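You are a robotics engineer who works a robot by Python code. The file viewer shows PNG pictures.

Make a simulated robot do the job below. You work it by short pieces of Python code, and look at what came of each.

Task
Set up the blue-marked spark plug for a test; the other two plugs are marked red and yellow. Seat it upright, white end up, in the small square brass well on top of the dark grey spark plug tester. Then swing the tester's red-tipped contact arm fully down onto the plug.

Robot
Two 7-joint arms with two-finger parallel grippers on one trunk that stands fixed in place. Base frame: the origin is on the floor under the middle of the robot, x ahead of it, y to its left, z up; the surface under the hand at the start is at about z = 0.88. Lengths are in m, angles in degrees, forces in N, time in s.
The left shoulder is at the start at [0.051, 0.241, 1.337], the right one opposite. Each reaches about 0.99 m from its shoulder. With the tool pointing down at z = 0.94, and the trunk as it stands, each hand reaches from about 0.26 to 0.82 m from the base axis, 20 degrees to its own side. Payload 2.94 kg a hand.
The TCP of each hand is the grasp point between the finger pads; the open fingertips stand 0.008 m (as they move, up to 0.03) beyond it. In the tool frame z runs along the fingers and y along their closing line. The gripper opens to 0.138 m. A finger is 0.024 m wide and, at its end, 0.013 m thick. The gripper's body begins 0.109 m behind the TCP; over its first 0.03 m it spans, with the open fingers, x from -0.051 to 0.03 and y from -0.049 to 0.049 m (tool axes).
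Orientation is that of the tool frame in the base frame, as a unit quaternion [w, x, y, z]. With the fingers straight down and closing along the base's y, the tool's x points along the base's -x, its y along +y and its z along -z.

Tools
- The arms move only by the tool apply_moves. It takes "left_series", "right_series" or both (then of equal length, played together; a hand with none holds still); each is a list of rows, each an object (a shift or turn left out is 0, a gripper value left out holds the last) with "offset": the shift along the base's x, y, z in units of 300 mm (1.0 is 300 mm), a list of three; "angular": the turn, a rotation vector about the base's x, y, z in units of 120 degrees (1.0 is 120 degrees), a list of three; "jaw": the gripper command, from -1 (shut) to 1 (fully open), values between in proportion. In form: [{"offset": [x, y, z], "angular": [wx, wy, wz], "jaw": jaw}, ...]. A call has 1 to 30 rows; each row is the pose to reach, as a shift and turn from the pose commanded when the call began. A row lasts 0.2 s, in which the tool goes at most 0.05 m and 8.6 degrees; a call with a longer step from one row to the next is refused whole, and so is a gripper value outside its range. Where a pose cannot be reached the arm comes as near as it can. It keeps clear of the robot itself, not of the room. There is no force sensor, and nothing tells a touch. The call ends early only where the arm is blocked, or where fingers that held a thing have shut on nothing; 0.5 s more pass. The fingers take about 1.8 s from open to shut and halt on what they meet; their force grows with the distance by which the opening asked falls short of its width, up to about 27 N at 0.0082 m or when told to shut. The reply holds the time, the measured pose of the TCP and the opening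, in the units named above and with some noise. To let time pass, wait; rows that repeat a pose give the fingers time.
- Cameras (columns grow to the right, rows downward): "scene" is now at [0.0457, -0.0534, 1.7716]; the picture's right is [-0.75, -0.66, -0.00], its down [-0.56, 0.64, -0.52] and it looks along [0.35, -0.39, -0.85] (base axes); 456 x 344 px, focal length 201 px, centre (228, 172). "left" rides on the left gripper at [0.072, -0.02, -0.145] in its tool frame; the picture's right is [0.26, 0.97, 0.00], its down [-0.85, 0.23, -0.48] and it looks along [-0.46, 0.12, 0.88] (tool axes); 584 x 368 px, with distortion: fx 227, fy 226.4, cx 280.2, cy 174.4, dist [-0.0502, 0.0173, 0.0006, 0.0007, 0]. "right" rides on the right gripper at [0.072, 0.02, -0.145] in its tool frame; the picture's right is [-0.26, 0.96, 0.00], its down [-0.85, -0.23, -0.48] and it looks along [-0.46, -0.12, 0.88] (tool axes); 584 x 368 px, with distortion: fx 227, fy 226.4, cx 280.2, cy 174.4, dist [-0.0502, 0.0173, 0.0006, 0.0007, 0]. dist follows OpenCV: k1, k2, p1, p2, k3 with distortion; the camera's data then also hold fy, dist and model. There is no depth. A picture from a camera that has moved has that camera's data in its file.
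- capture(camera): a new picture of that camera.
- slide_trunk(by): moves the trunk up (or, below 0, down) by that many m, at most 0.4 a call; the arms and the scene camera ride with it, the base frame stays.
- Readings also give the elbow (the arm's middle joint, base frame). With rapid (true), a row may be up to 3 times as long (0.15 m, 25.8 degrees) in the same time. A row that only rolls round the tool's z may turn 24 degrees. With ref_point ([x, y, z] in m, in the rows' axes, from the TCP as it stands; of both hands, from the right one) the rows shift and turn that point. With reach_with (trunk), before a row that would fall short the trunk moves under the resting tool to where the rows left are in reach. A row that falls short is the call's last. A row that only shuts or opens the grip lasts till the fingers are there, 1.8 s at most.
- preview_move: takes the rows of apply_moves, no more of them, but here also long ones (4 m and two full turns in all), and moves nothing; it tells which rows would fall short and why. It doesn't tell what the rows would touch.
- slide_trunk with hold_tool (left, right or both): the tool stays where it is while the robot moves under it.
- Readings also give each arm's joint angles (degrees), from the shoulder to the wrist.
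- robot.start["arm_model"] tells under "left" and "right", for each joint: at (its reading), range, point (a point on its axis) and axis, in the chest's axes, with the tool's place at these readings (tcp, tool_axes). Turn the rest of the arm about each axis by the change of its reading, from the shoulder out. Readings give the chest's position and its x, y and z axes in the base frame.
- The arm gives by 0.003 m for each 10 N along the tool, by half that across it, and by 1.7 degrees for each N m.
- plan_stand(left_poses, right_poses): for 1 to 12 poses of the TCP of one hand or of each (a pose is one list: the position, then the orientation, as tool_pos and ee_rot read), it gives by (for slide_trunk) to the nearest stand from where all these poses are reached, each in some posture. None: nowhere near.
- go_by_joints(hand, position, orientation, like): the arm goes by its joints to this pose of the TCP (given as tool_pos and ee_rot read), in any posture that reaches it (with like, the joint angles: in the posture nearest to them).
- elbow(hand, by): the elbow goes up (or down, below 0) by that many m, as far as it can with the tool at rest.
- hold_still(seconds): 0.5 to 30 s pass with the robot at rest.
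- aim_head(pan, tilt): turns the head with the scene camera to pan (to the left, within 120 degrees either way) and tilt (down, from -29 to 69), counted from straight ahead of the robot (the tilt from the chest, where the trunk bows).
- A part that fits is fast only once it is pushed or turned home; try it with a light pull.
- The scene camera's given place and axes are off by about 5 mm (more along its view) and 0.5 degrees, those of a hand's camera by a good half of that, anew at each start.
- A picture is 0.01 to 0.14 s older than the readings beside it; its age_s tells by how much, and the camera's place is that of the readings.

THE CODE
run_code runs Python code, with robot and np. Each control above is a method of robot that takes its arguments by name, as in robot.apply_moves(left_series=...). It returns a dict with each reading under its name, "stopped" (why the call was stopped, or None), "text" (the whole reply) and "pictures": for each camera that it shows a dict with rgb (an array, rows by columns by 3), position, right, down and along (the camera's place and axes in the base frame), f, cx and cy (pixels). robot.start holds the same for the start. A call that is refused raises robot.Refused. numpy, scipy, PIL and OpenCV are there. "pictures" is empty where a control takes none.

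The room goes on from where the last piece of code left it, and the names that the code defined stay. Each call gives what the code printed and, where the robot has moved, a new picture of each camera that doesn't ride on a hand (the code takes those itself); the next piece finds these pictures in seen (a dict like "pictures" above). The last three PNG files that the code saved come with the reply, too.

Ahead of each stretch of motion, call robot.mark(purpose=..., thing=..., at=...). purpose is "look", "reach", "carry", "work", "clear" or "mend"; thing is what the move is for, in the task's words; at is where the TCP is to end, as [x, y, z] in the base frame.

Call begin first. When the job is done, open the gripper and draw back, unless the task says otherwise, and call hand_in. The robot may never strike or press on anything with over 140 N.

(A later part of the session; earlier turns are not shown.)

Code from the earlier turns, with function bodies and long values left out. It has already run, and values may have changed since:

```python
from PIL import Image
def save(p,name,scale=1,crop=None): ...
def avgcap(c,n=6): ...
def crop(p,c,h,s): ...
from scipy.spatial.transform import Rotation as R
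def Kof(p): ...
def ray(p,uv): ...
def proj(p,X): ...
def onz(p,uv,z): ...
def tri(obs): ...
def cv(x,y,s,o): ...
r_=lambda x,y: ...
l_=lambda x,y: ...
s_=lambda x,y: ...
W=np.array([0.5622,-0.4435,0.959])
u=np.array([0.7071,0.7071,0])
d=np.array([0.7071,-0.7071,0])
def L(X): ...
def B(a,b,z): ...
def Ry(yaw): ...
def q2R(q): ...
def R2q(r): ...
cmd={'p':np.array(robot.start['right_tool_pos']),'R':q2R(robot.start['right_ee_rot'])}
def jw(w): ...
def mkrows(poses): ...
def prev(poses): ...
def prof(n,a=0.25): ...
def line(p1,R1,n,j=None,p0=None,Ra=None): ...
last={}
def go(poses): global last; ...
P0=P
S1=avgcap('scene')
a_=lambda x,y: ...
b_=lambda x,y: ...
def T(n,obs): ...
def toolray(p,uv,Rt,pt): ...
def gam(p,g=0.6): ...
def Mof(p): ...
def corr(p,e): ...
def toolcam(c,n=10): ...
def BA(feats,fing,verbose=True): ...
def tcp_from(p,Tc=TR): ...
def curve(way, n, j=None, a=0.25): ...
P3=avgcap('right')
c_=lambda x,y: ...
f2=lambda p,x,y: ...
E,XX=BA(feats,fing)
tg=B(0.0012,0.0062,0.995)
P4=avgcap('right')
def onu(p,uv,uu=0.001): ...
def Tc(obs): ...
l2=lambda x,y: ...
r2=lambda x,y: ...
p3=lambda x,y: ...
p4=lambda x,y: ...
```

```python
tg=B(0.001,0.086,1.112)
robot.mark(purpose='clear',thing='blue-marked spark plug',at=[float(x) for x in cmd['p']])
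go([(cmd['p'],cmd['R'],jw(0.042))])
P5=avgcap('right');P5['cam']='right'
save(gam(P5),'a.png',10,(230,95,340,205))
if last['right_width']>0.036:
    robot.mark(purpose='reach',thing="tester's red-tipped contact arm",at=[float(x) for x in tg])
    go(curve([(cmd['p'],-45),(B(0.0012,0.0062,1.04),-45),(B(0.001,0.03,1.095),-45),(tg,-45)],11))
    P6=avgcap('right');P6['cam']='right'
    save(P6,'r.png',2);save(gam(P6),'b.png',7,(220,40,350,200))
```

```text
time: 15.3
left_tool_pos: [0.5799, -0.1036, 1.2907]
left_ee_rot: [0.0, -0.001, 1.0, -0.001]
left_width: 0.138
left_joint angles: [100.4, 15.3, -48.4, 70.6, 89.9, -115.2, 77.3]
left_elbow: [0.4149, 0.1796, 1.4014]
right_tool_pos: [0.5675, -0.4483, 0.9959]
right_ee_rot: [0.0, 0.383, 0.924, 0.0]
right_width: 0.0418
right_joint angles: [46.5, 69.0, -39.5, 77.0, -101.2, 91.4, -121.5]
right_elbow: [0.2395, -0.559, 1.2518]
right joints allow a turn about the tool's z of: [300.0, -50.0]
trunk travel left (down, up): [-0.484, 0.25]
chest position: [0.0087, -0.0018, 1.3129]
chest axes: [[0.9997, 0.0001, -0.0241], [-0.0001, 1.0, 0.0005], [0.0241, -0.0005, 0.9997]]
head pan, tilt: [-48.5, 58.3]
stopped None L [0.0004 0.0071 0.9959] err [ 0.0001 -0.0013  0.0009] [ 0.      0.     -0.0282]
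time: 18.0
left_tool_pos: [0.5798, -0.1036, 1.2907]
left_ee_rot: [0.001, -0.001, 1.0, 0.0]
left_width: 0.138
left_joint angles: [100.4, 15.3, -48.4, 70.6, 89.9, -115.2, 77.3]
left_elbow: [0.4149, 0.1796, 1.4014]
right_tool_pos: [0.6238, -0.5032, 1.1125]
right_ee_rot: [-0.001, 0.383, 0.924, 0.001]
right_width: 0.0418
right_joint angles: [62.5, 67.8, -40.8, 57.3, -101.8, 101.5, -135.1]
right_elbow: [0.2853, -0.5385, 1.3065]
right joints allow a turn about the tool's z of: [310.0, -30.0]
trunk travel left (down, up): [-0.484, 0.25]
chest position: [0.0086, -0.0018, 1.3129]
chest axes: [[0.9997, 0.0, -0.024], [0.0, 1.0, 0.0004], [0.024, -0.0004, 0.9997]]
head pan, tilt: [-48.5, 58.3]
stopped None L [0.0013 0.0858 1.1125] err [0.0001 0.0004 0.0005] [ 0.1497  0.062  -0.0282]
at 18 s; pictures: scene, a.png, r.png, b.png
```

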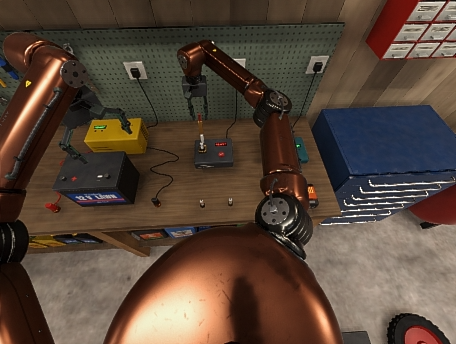

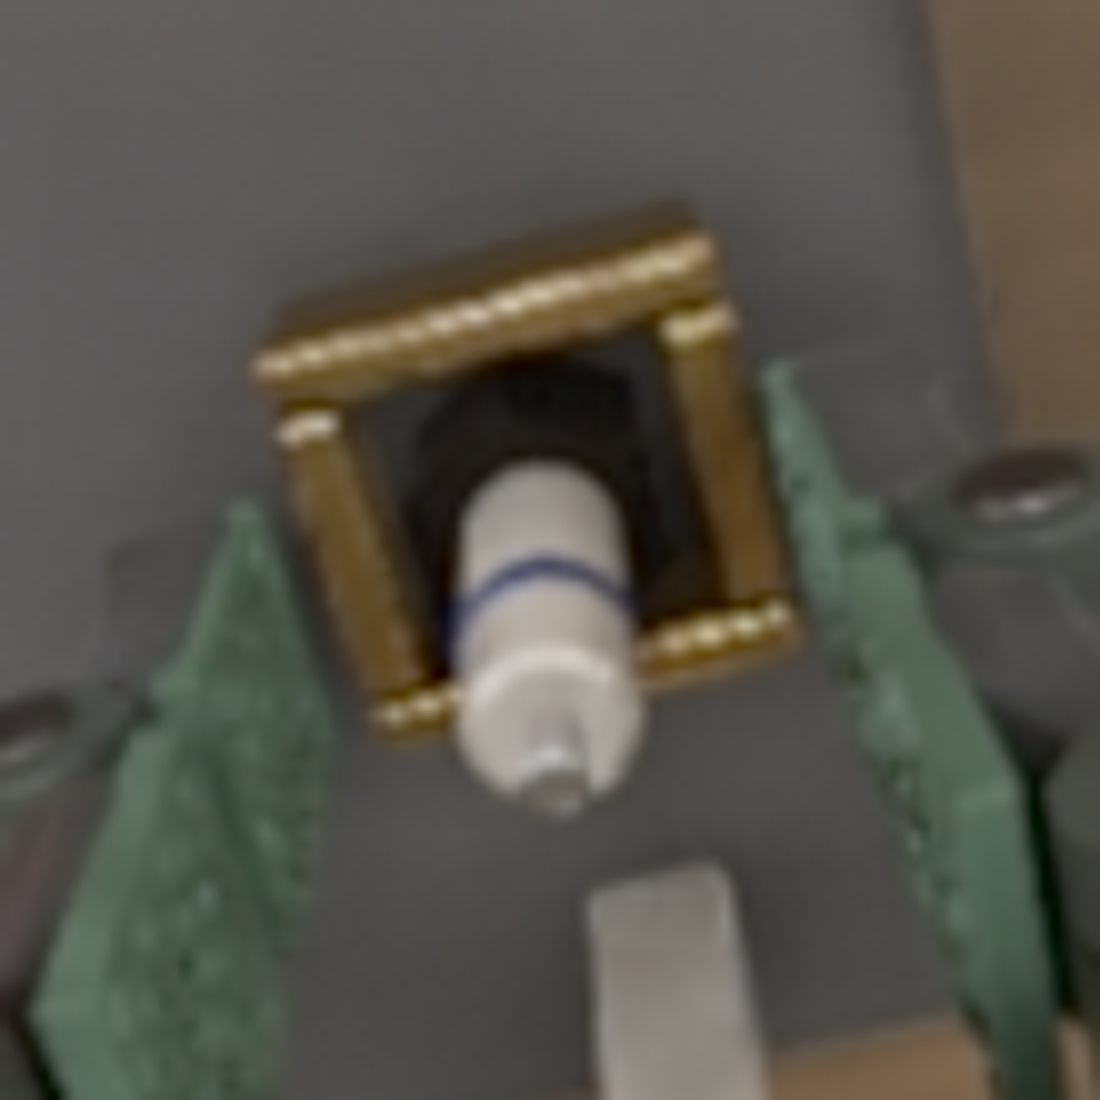

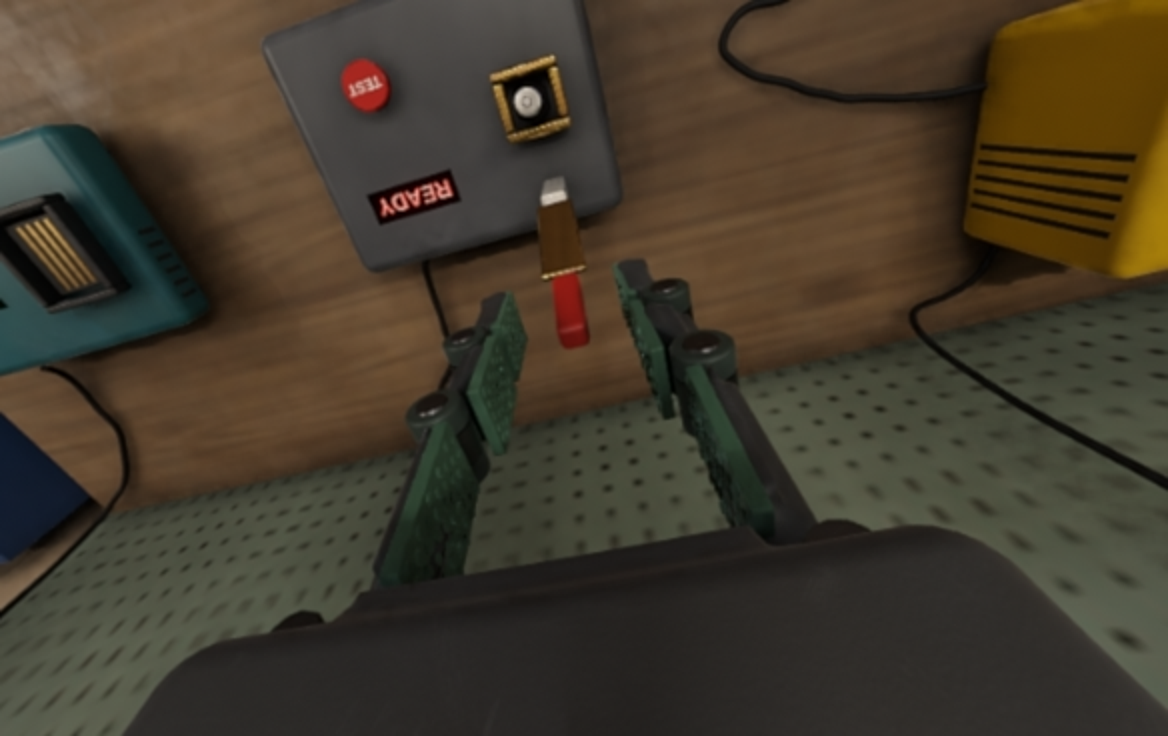

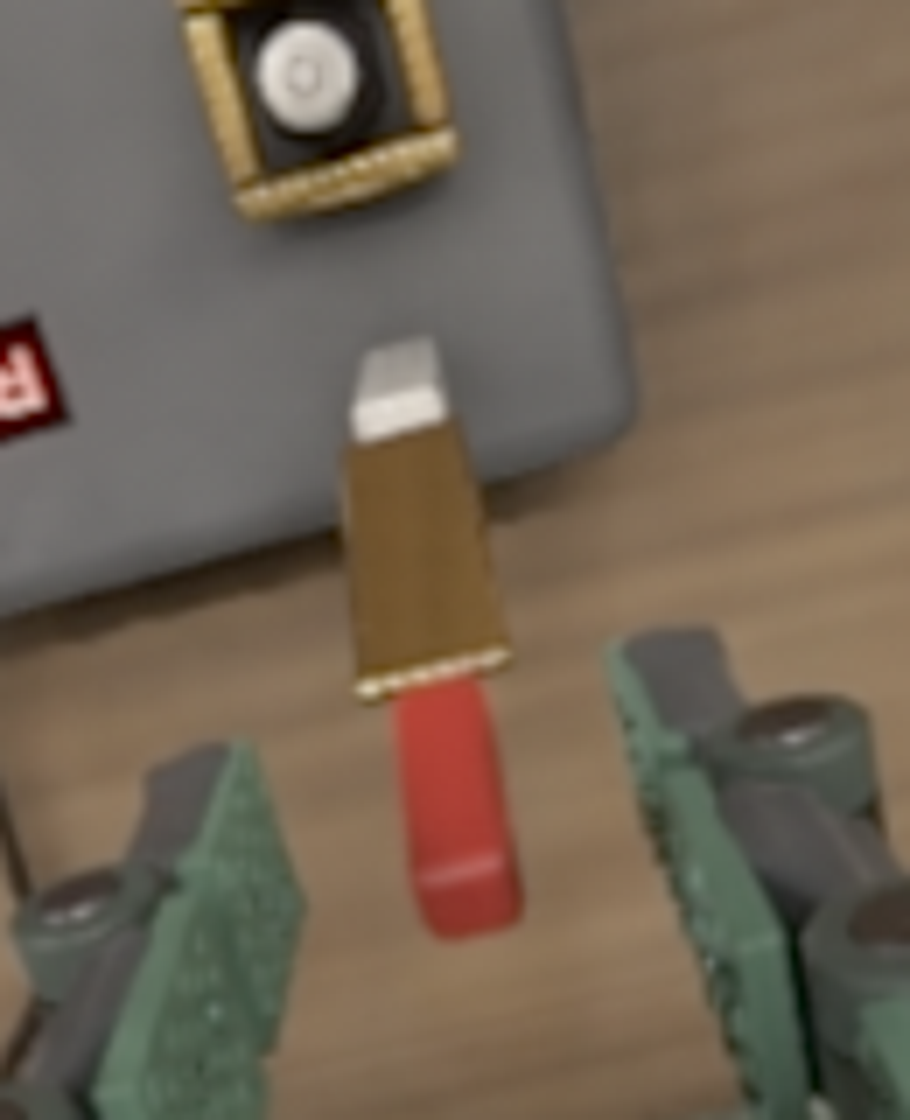

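```python
p6=lambda x,y:(P6,cv(x,y,7,(220,40)))
p5=lambda x,y:(P5,cv(x,y,10,(230,95)))
print('tip centre',Tc([p6(468,900),r2(128,872),(S1,cv(192,140,10,(180,100)))]))
print('blade end -u',Tc([p6(355,692),p3(212,1020),r2(122,628)]))
print('blade end +u',Tc([p6(510,655),p3(466,970),r2(238,668)]))
print('blade root -u',Tc([p6(343,447),l2(648,205),p3(125,320),p4(752,585)]))
print('post top front',Tc([p6(351,408),p3(138,235),p4(767,495)]))
print('terminal',Tc([p6(304,75),p5(555,790)]),'white top',Tc([p6(307,76),p5(550,728)]))
q=corr(P6,E['right'])
for xy in [(415,880),(515,857),(430,940),(524,922)]: print(L(onz(q,p6(*xy)[1],1.102)))
print(L(tcp_from(P6)[0]))
for xy in [(490,76),(554,54),(570,126),(510,143)]: print(L(onz(q,f2(P6,*xy)[1],0.955)))
```

```text
tip centre (array([0.001 , 0.0911, 1.1058]), [array([0. , 0.4]), array([0. , 0.4]), array([0.1, 0.2])])
blade end -u (array([-0.0093,  0.0774,  1.0697]), [array([-0.3,  1.1]), array([-0.5,  0.1]), array([ 0.6, -0.2])])
blade end +u (array([0.0109, 0.0767, 1.0704]), [array([-0.4, -0.1]), array([0.8, 0.2]), array([-0.1, -0.1])])
blade root -u (array([-0.0082,  0.0582,  1.0056]), [array([-0.7,  0.1]), array([0.3, 0.1]), array([ 0.3, -0.1]), array([0.4, 0.3])])
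post top front (array([-0.0055,  0.0538,  0.9993]), [array([-0.4, -0. ]), array([0.3, 0.4]), array([ 0.3, -0.5])])
terminal (array([0.0018, 0.0069, 1.0053]), [array([-0.3,  0.1]), array([ 0.4, -0.1])]) white top (array([0.0017, 0.0069, 0.9957]), [array([-0.3,  0.1]), array([ 0.4, -0.1])])
[-0.0044  0.0887  1.102 ]
[0.007  0.0889 1.102 ]
[-0.0047  0.0964  1.102 ]
[0.006 0.097 1.102]
[0.0006 0.0855 1.1134]
[-0.0172 -0.0128  0.955 ]
[ 0.0218 -0.0135  0.955 ]
[0.0209 0.0256 0.955 ]
[-0.0173  0.025   0.955 ]
at 18 s; pictures: none, as the robot has not moved
```

```python
H=np.array([0.0608,1.007]); off=0.018
pin=np.array([0.086,1.112-off]); rel=pin-H; rad=np.linalg.norm(rel); a0=np.degrees(np.arctan2(rel[1],-rel[0])); print(rad,a0)
def swing(a):
    tilt=45*(a0-a)/a0
    Rr=R.from_rotvec(-u*np.radians(tilt))*Ry(-45)
    pp=B(0.001,H[0]-rad*np.cos(np.radians(a)),H[1]+rad*np.sin(np.radians(a)))
    return (pp-Rr.apply([0,0,off]),Rr,None)
ps=[(cmd['p'],cmd['R'],jw(0.007))]+[swing(a0+(-1-a0)*s) for s in prof(22)]
r=prev(ps)
if 'every row is in reach' in r['text']:
    robot.mark(purpose='work',thing="tester's red-tipped contact arm",at=[float(x) for x in ps[-1][0]])
    go(ps)
    P7=avgcap('right');P7['cam']='right'
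    save(P7,'r.png',2);save(gam(P7),'b.png',7,(220,40,350,200))
```

```text
0.09057615580272786 106.15393284910087
every row is in reach
time: 23.7
left_tool_pos: [0.5791, -0.1029, 1.2907]
left_ee_rot: [0.001, -0.001, 1.0, -0.001]
left_width: 0.138
left_joint angles: [100.3, 15.3, -48.5, 70.7, 89.9, -115.1, 77.4]
left_elbow: [0.4149, 0.1796, 1.4014]
right_tool_pos: [0.5333, -0.4123, 1.0255]
right_ee_rot: [0.362, 0.354, 0.849, -0.151]
right_width: 0.012
right_joint angles: [45.2, 73.1, -48.2, 121.5, -145.8, 96.8, -81.8]
right_elbow: [0.219, -0.5759, 1.2614]
right joints allow a turn about the tool's z of: [280.0, -100.0]
trunk travel left (down, up): [-0.484, 0.25]
chest position: [0.0078, 0.0003, 1.3135]
chest axes: [[0.9997, -0.0002, -0.023], [0.0002, 1.0, -0.0002], [0.023, 0.0002, 0.9997]]
head pan, tilt: [-48.5, 58.3]
stopped None L [ 0.0016 -0.0425  1.0255] err [0.0005 0.0004 0.0074] [-0.5458 -0.535  -0.2709]
at 24 s; pictures: scene, r.png, b.png
```

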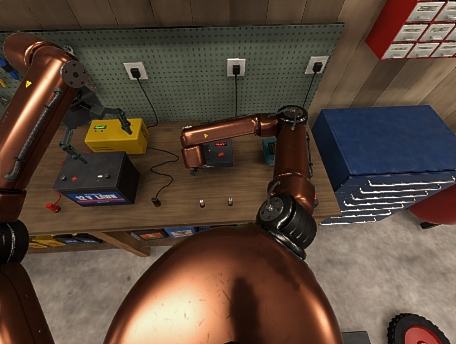

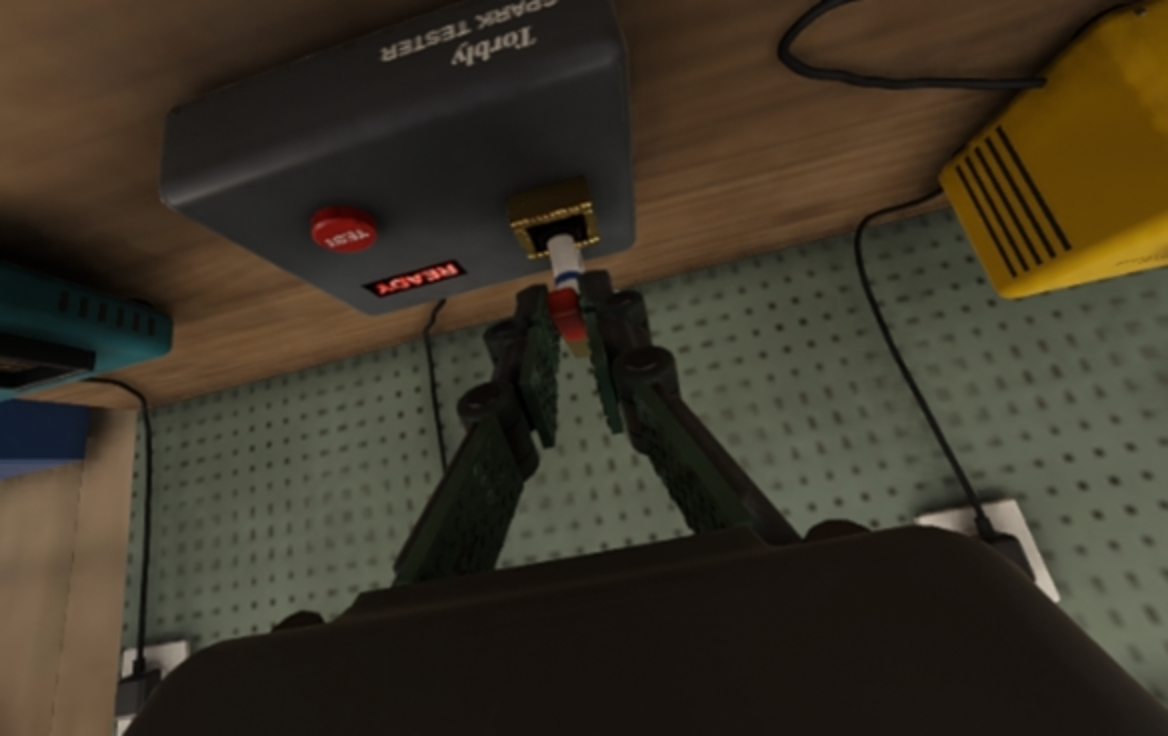

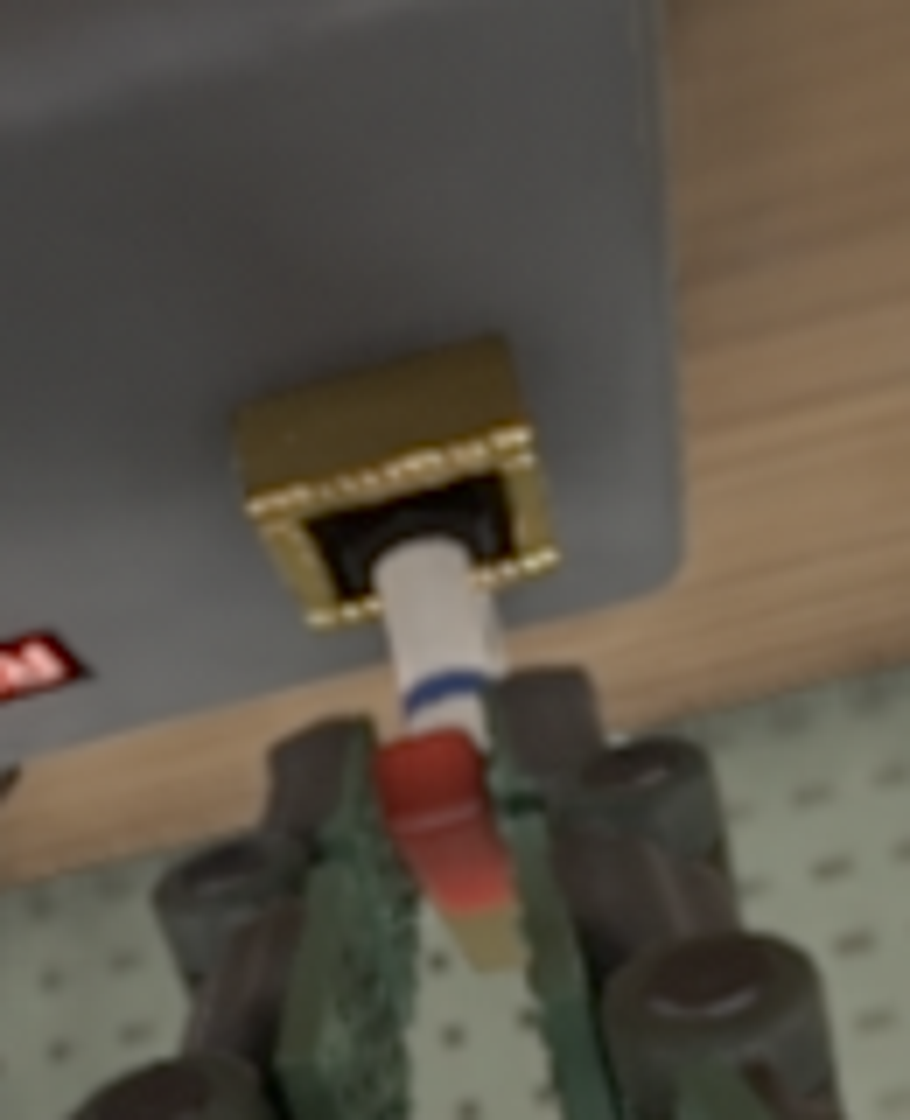

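```python
p7=lambda x,y:(P7,cv(x,y,7,(220,40)))
def ond(p,uv,dd):
    o,v=ray(corr(p,E[p['cam']]),uv); return L(o+v*(dd-(o-W)@d)/(v@d))
print('tip bottom',ond(*p7(425,735),-0.042),'top',ond(*p7(440,825),-0.042))
print('red root top',ond(*p7(478,908),-0.006))
print('blade root top',ond(*p7(500,970),0.061))
print('well front top',ond(*p7(247,508),-0.0128),ond(*p7(532,433),-0.0128),'bottom',ond(*p7(235,410),-0.0128))
print('well back top',ond(*p7(308,622),0.023),ond(*p7(557,555),0.023))
print('band',ond(*p7(445,685),-0.0005))
print(L(tcp_from(P7)[0]))
save(gam(P7),'b.png',16,(260,125,315,190))
```

```text
tip bottom [ 0.0014 -0.042   1.0071] top [ 0.001  -0.042   1.0173]
red root top [-0.0001 -0.006   1.0161]
blade root top [-0.0046  0.061   1.0073]
well front top [-0.0184 -0.0128  0.9558] [ 0.0208 -0.0128  0.9565] bottom [-0.0175 -0.0128  0.9404]
well back top [-0.019   0.023   0.9554] [0.0207 0.023  0.9555]
band [ 0.0015 -0.0005  0.9827]
[ 0.0009 -0.0414  1.0243]
at 24 s; pictures: b.png
```

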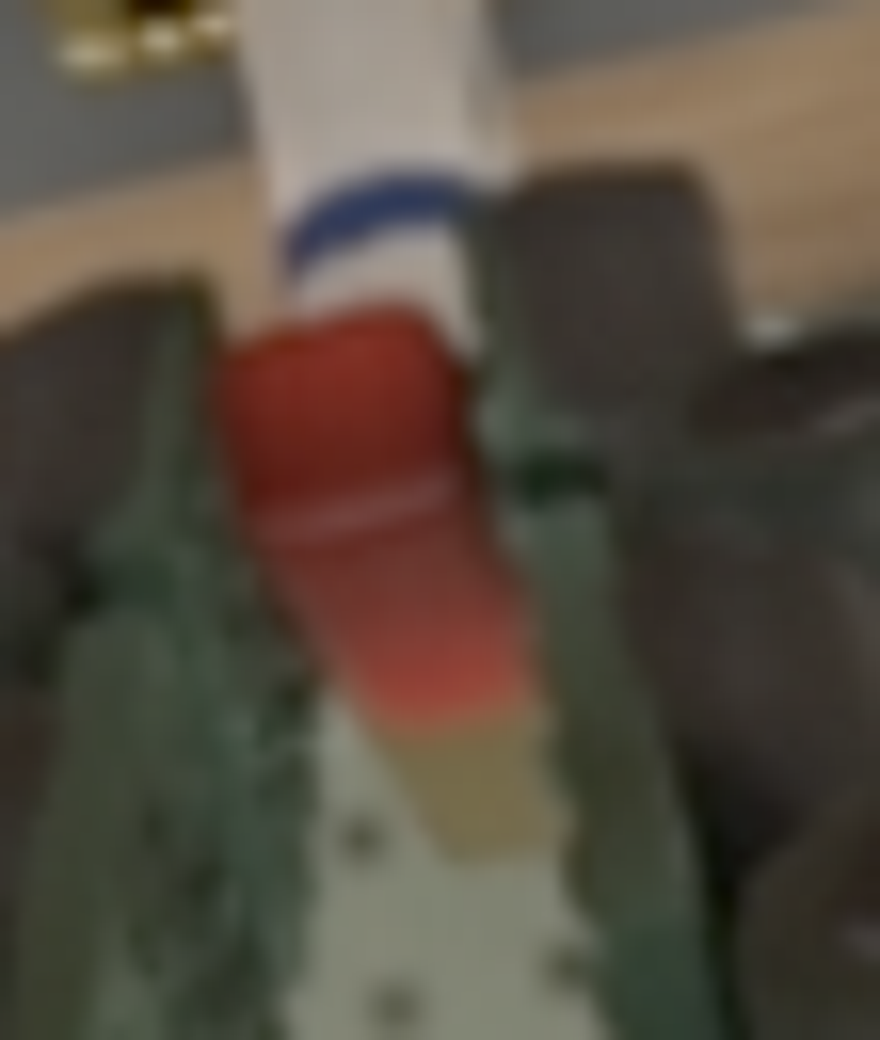

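```python
Rr=cmd['R']; pe=cmd['p']+np.array([0,0,0.004]); out=pe-Rr.apply([0,0,0.11])+np.array([0,0,0.02])
ps=[(pe,Rr,None),(pe,Rr,jw(0.045))]+line(out,Rr,8,1,p0=pe,Ra=Rr)
r=prev(ps)
if 'every row is in reach' in r['text']:
    robot.mark(purpose='clear',thing="tester's red-tipped contact arm",at=[float(x) for x in out])
    go(ps)
    P8=avgcap('right');P8['cam']='right';L8=avgcap('left');L8['cam']='left'
    save(P8,'r.png',2);save(gam(P8),'b.png',12,(235,50,315,135));save(gam(L8),'l.png',9,(30,0,160,90))
```

```text
every row is in reach
time: 26.8
left_tool_pos: [0.5807, -0.1038, 1.2903]
left_ee_rot: [0.0, -0.001, 1.0, 0.0]
left_width: 0.138
left_joint angles: [100.6, 15.3, -48.4, 70.5, 90.0, -115.3, 77.3]
left_elbow: [0.4143, 0.1819, 1.4023]
right_tool_pos: [0.4778, -0.3568, 1.1205]
right_ee_rot: [0.357, 0.354, 0.852, -0.145]
right_width: 0.1374
right_joint angles: [64.9, 76.4, -55.6, 133.2, -128.9, 108.6, -71.6]
right_elbow: [0.2522, -0.5652, 1.3376]
right joints allow a turn about the tool's z of: [250.0, -110.0]
trunk travel left (down, up): [-0.484, 0.25]
chest position: [0.009, -0.0008, 1.3125]
chest axes: [[0.9997, 0.0, -0.0244], [0.0, 1.0, 0.0004], [0.0244, -0.0004, 0.9997]]
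head pan, tilt: [-48.5, 58.3]
stopped None L [ 0.0016 -0.121   1.1205] err [0.0004 0.0005 0.0012] [ 0.2933 -0.1668  0.011 ]
at 27 s; pictures: scene, r.png, b.png, l.png
```

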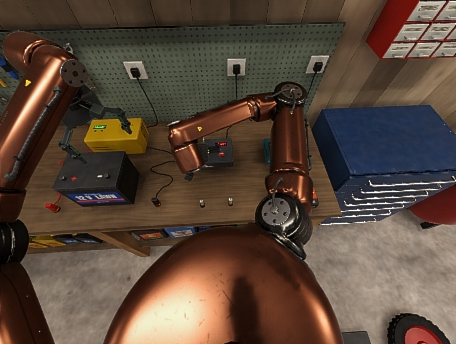

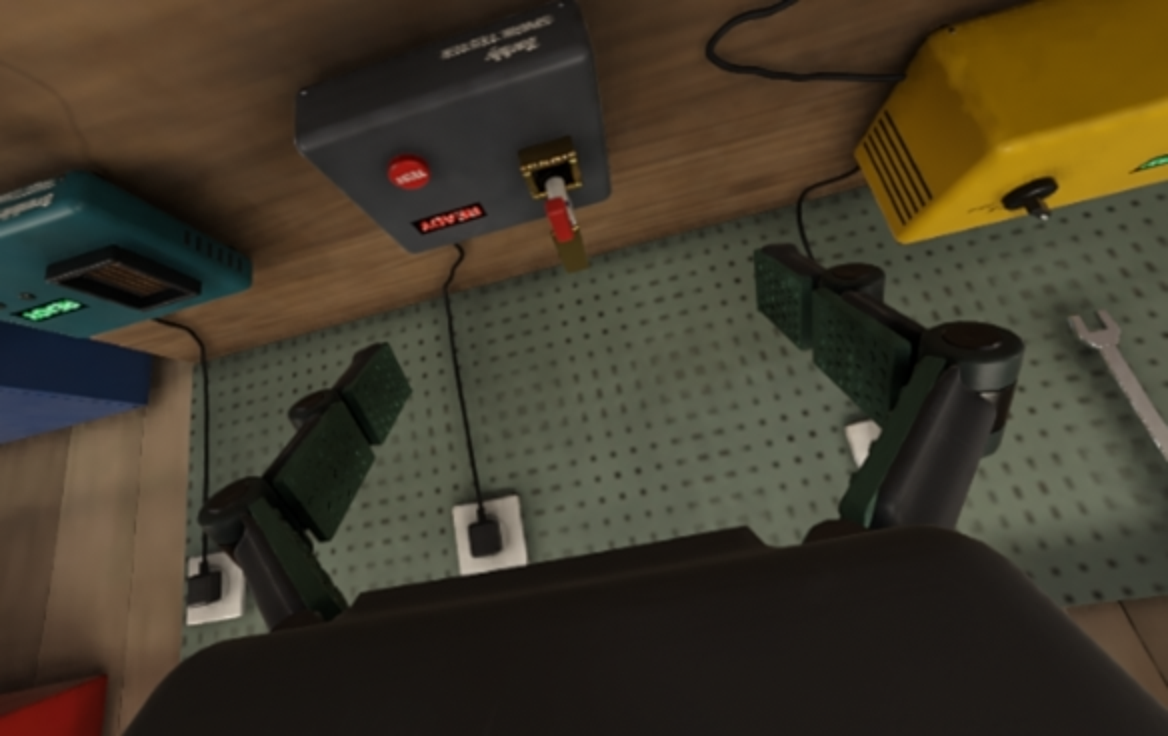

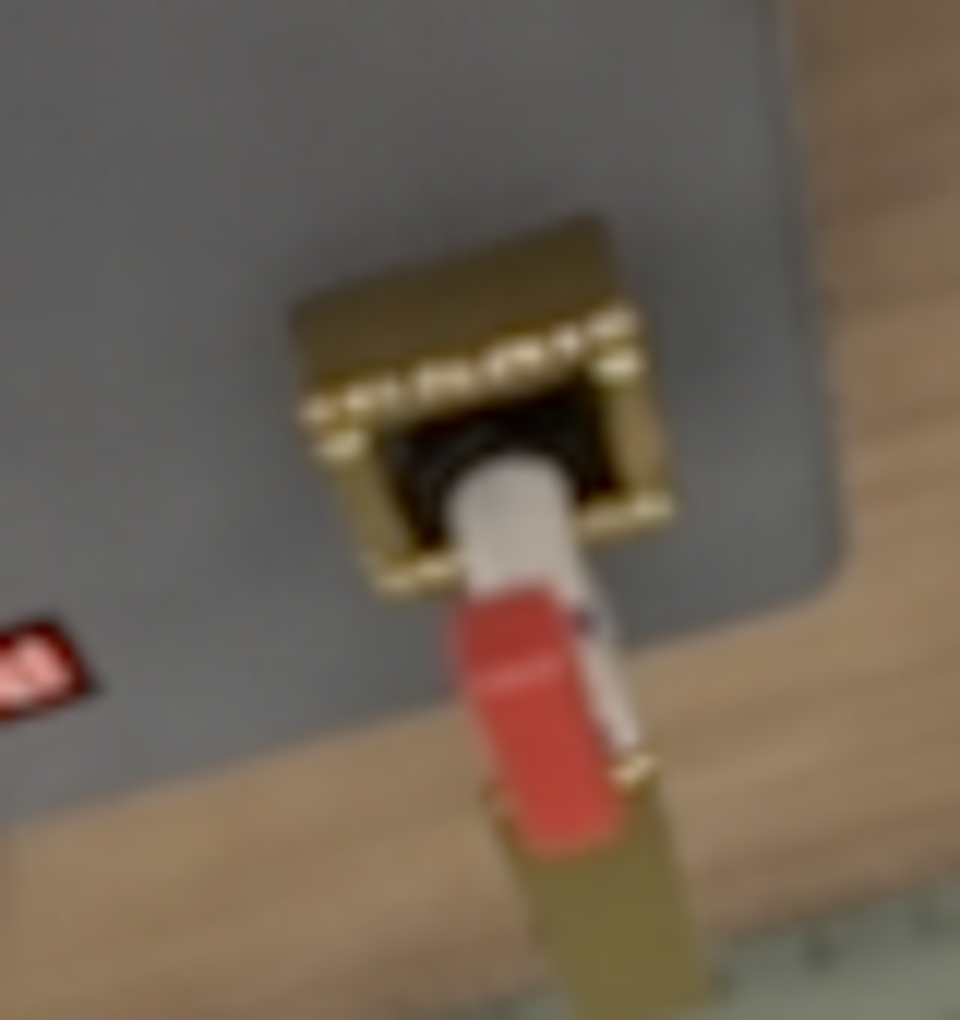

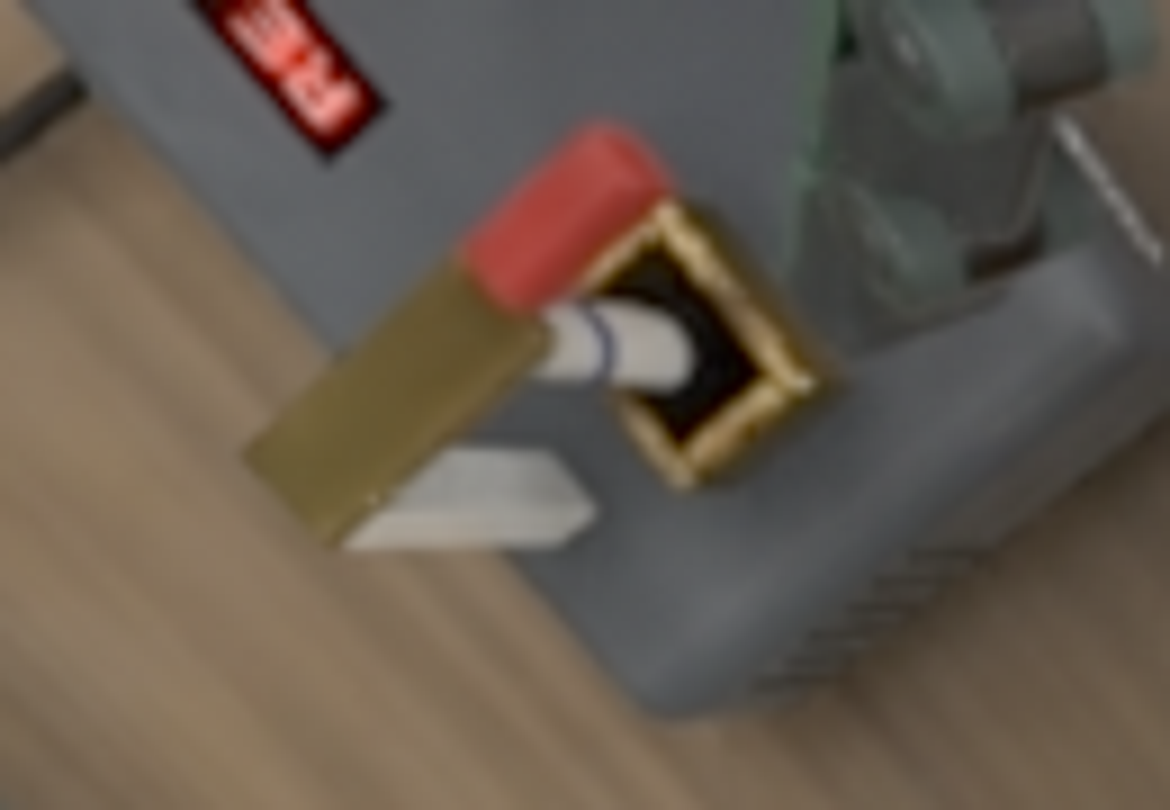

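```python
p8=lambda x,y:(P8,cv(x,y,12,(235,50)))
l8=lambda x,y:(L8,cv(x,y,9,(30,0)))
print('tip top edge',Tc([p8(518,675),l8(615,148)]),ond(*p8(518,675),-0.042),ond(*p8(508,590),-0.042))
print('same edge, pressed vs now',Tc([p8(518,675),p7(440,825)]))
print('blade end +u',Tc([p8(655,765),l8(546,335)]))
print('blade +u edge',onu(*l8(546,335),0.011),onu(*l8(325,543),0.011),' -u edge',onu(*l8(455,262),-0.009),onu(*l8(243,458),-0.009))
print('well',Tc([p8(635,318),l8(815,382)]))
S8=avgcap('scene')
Image.fromarray(np.hstack([crop(P0['scene'],(215,180),45,6),crop(S8,(215,180),45,6)])).save('s.png')
```

```text
tip top edge (array([ 0.001 , -0.0448,  1.0196]), [array([ 0.3, -0.4]), array([-0.4, -0.3])]) [ 0.0004 -0.042   1.0181] [ 0.0013 -0.042   1.0083]
same edge, pressed vs now (array([ 0.0004, -0.0388,  1.0161]), [array([ 0.2, -0. ]), array([-0.3,  0. ])])
blade end +u (array([ 0.0104, -0.0063,  1.0108]), [array([-0.1,  0.2]), array([0.2, 0.1])])
blade +u edge [ 0.011  -0.0074  1.0128] [0.011  0.0595 1.0106]  -u edge [-0.009   0.0029  1.0039] [-0.009   0.0653  1.0039]
well (array([ 0.0215, -0.0154,  0.9584]), [array([ 0.4, -0.5]), array([-0.5, -0.3])])
at 27 s; pictures: s.png
```

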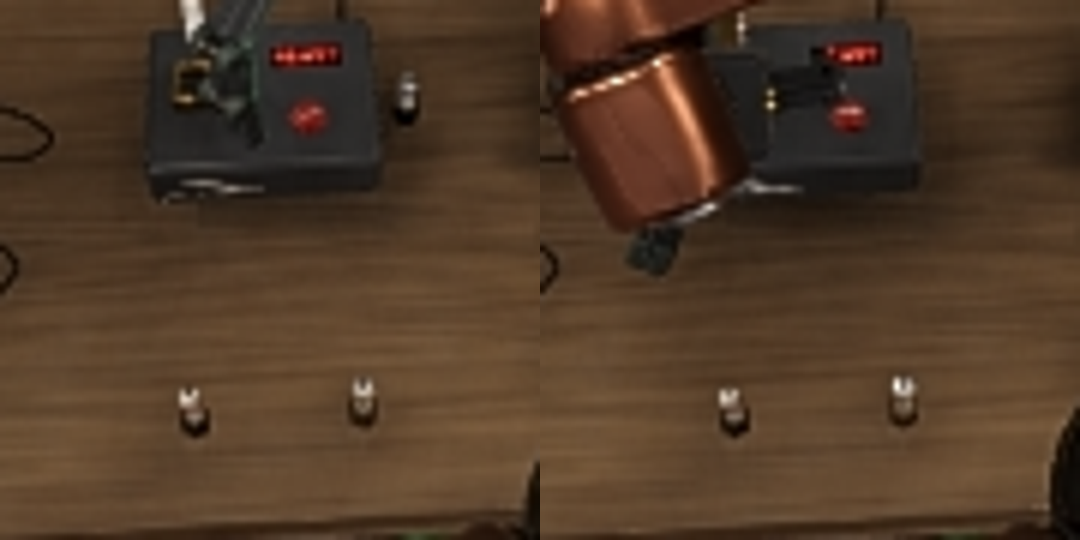

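Request:
hand_in()

```text
Handed in.
```

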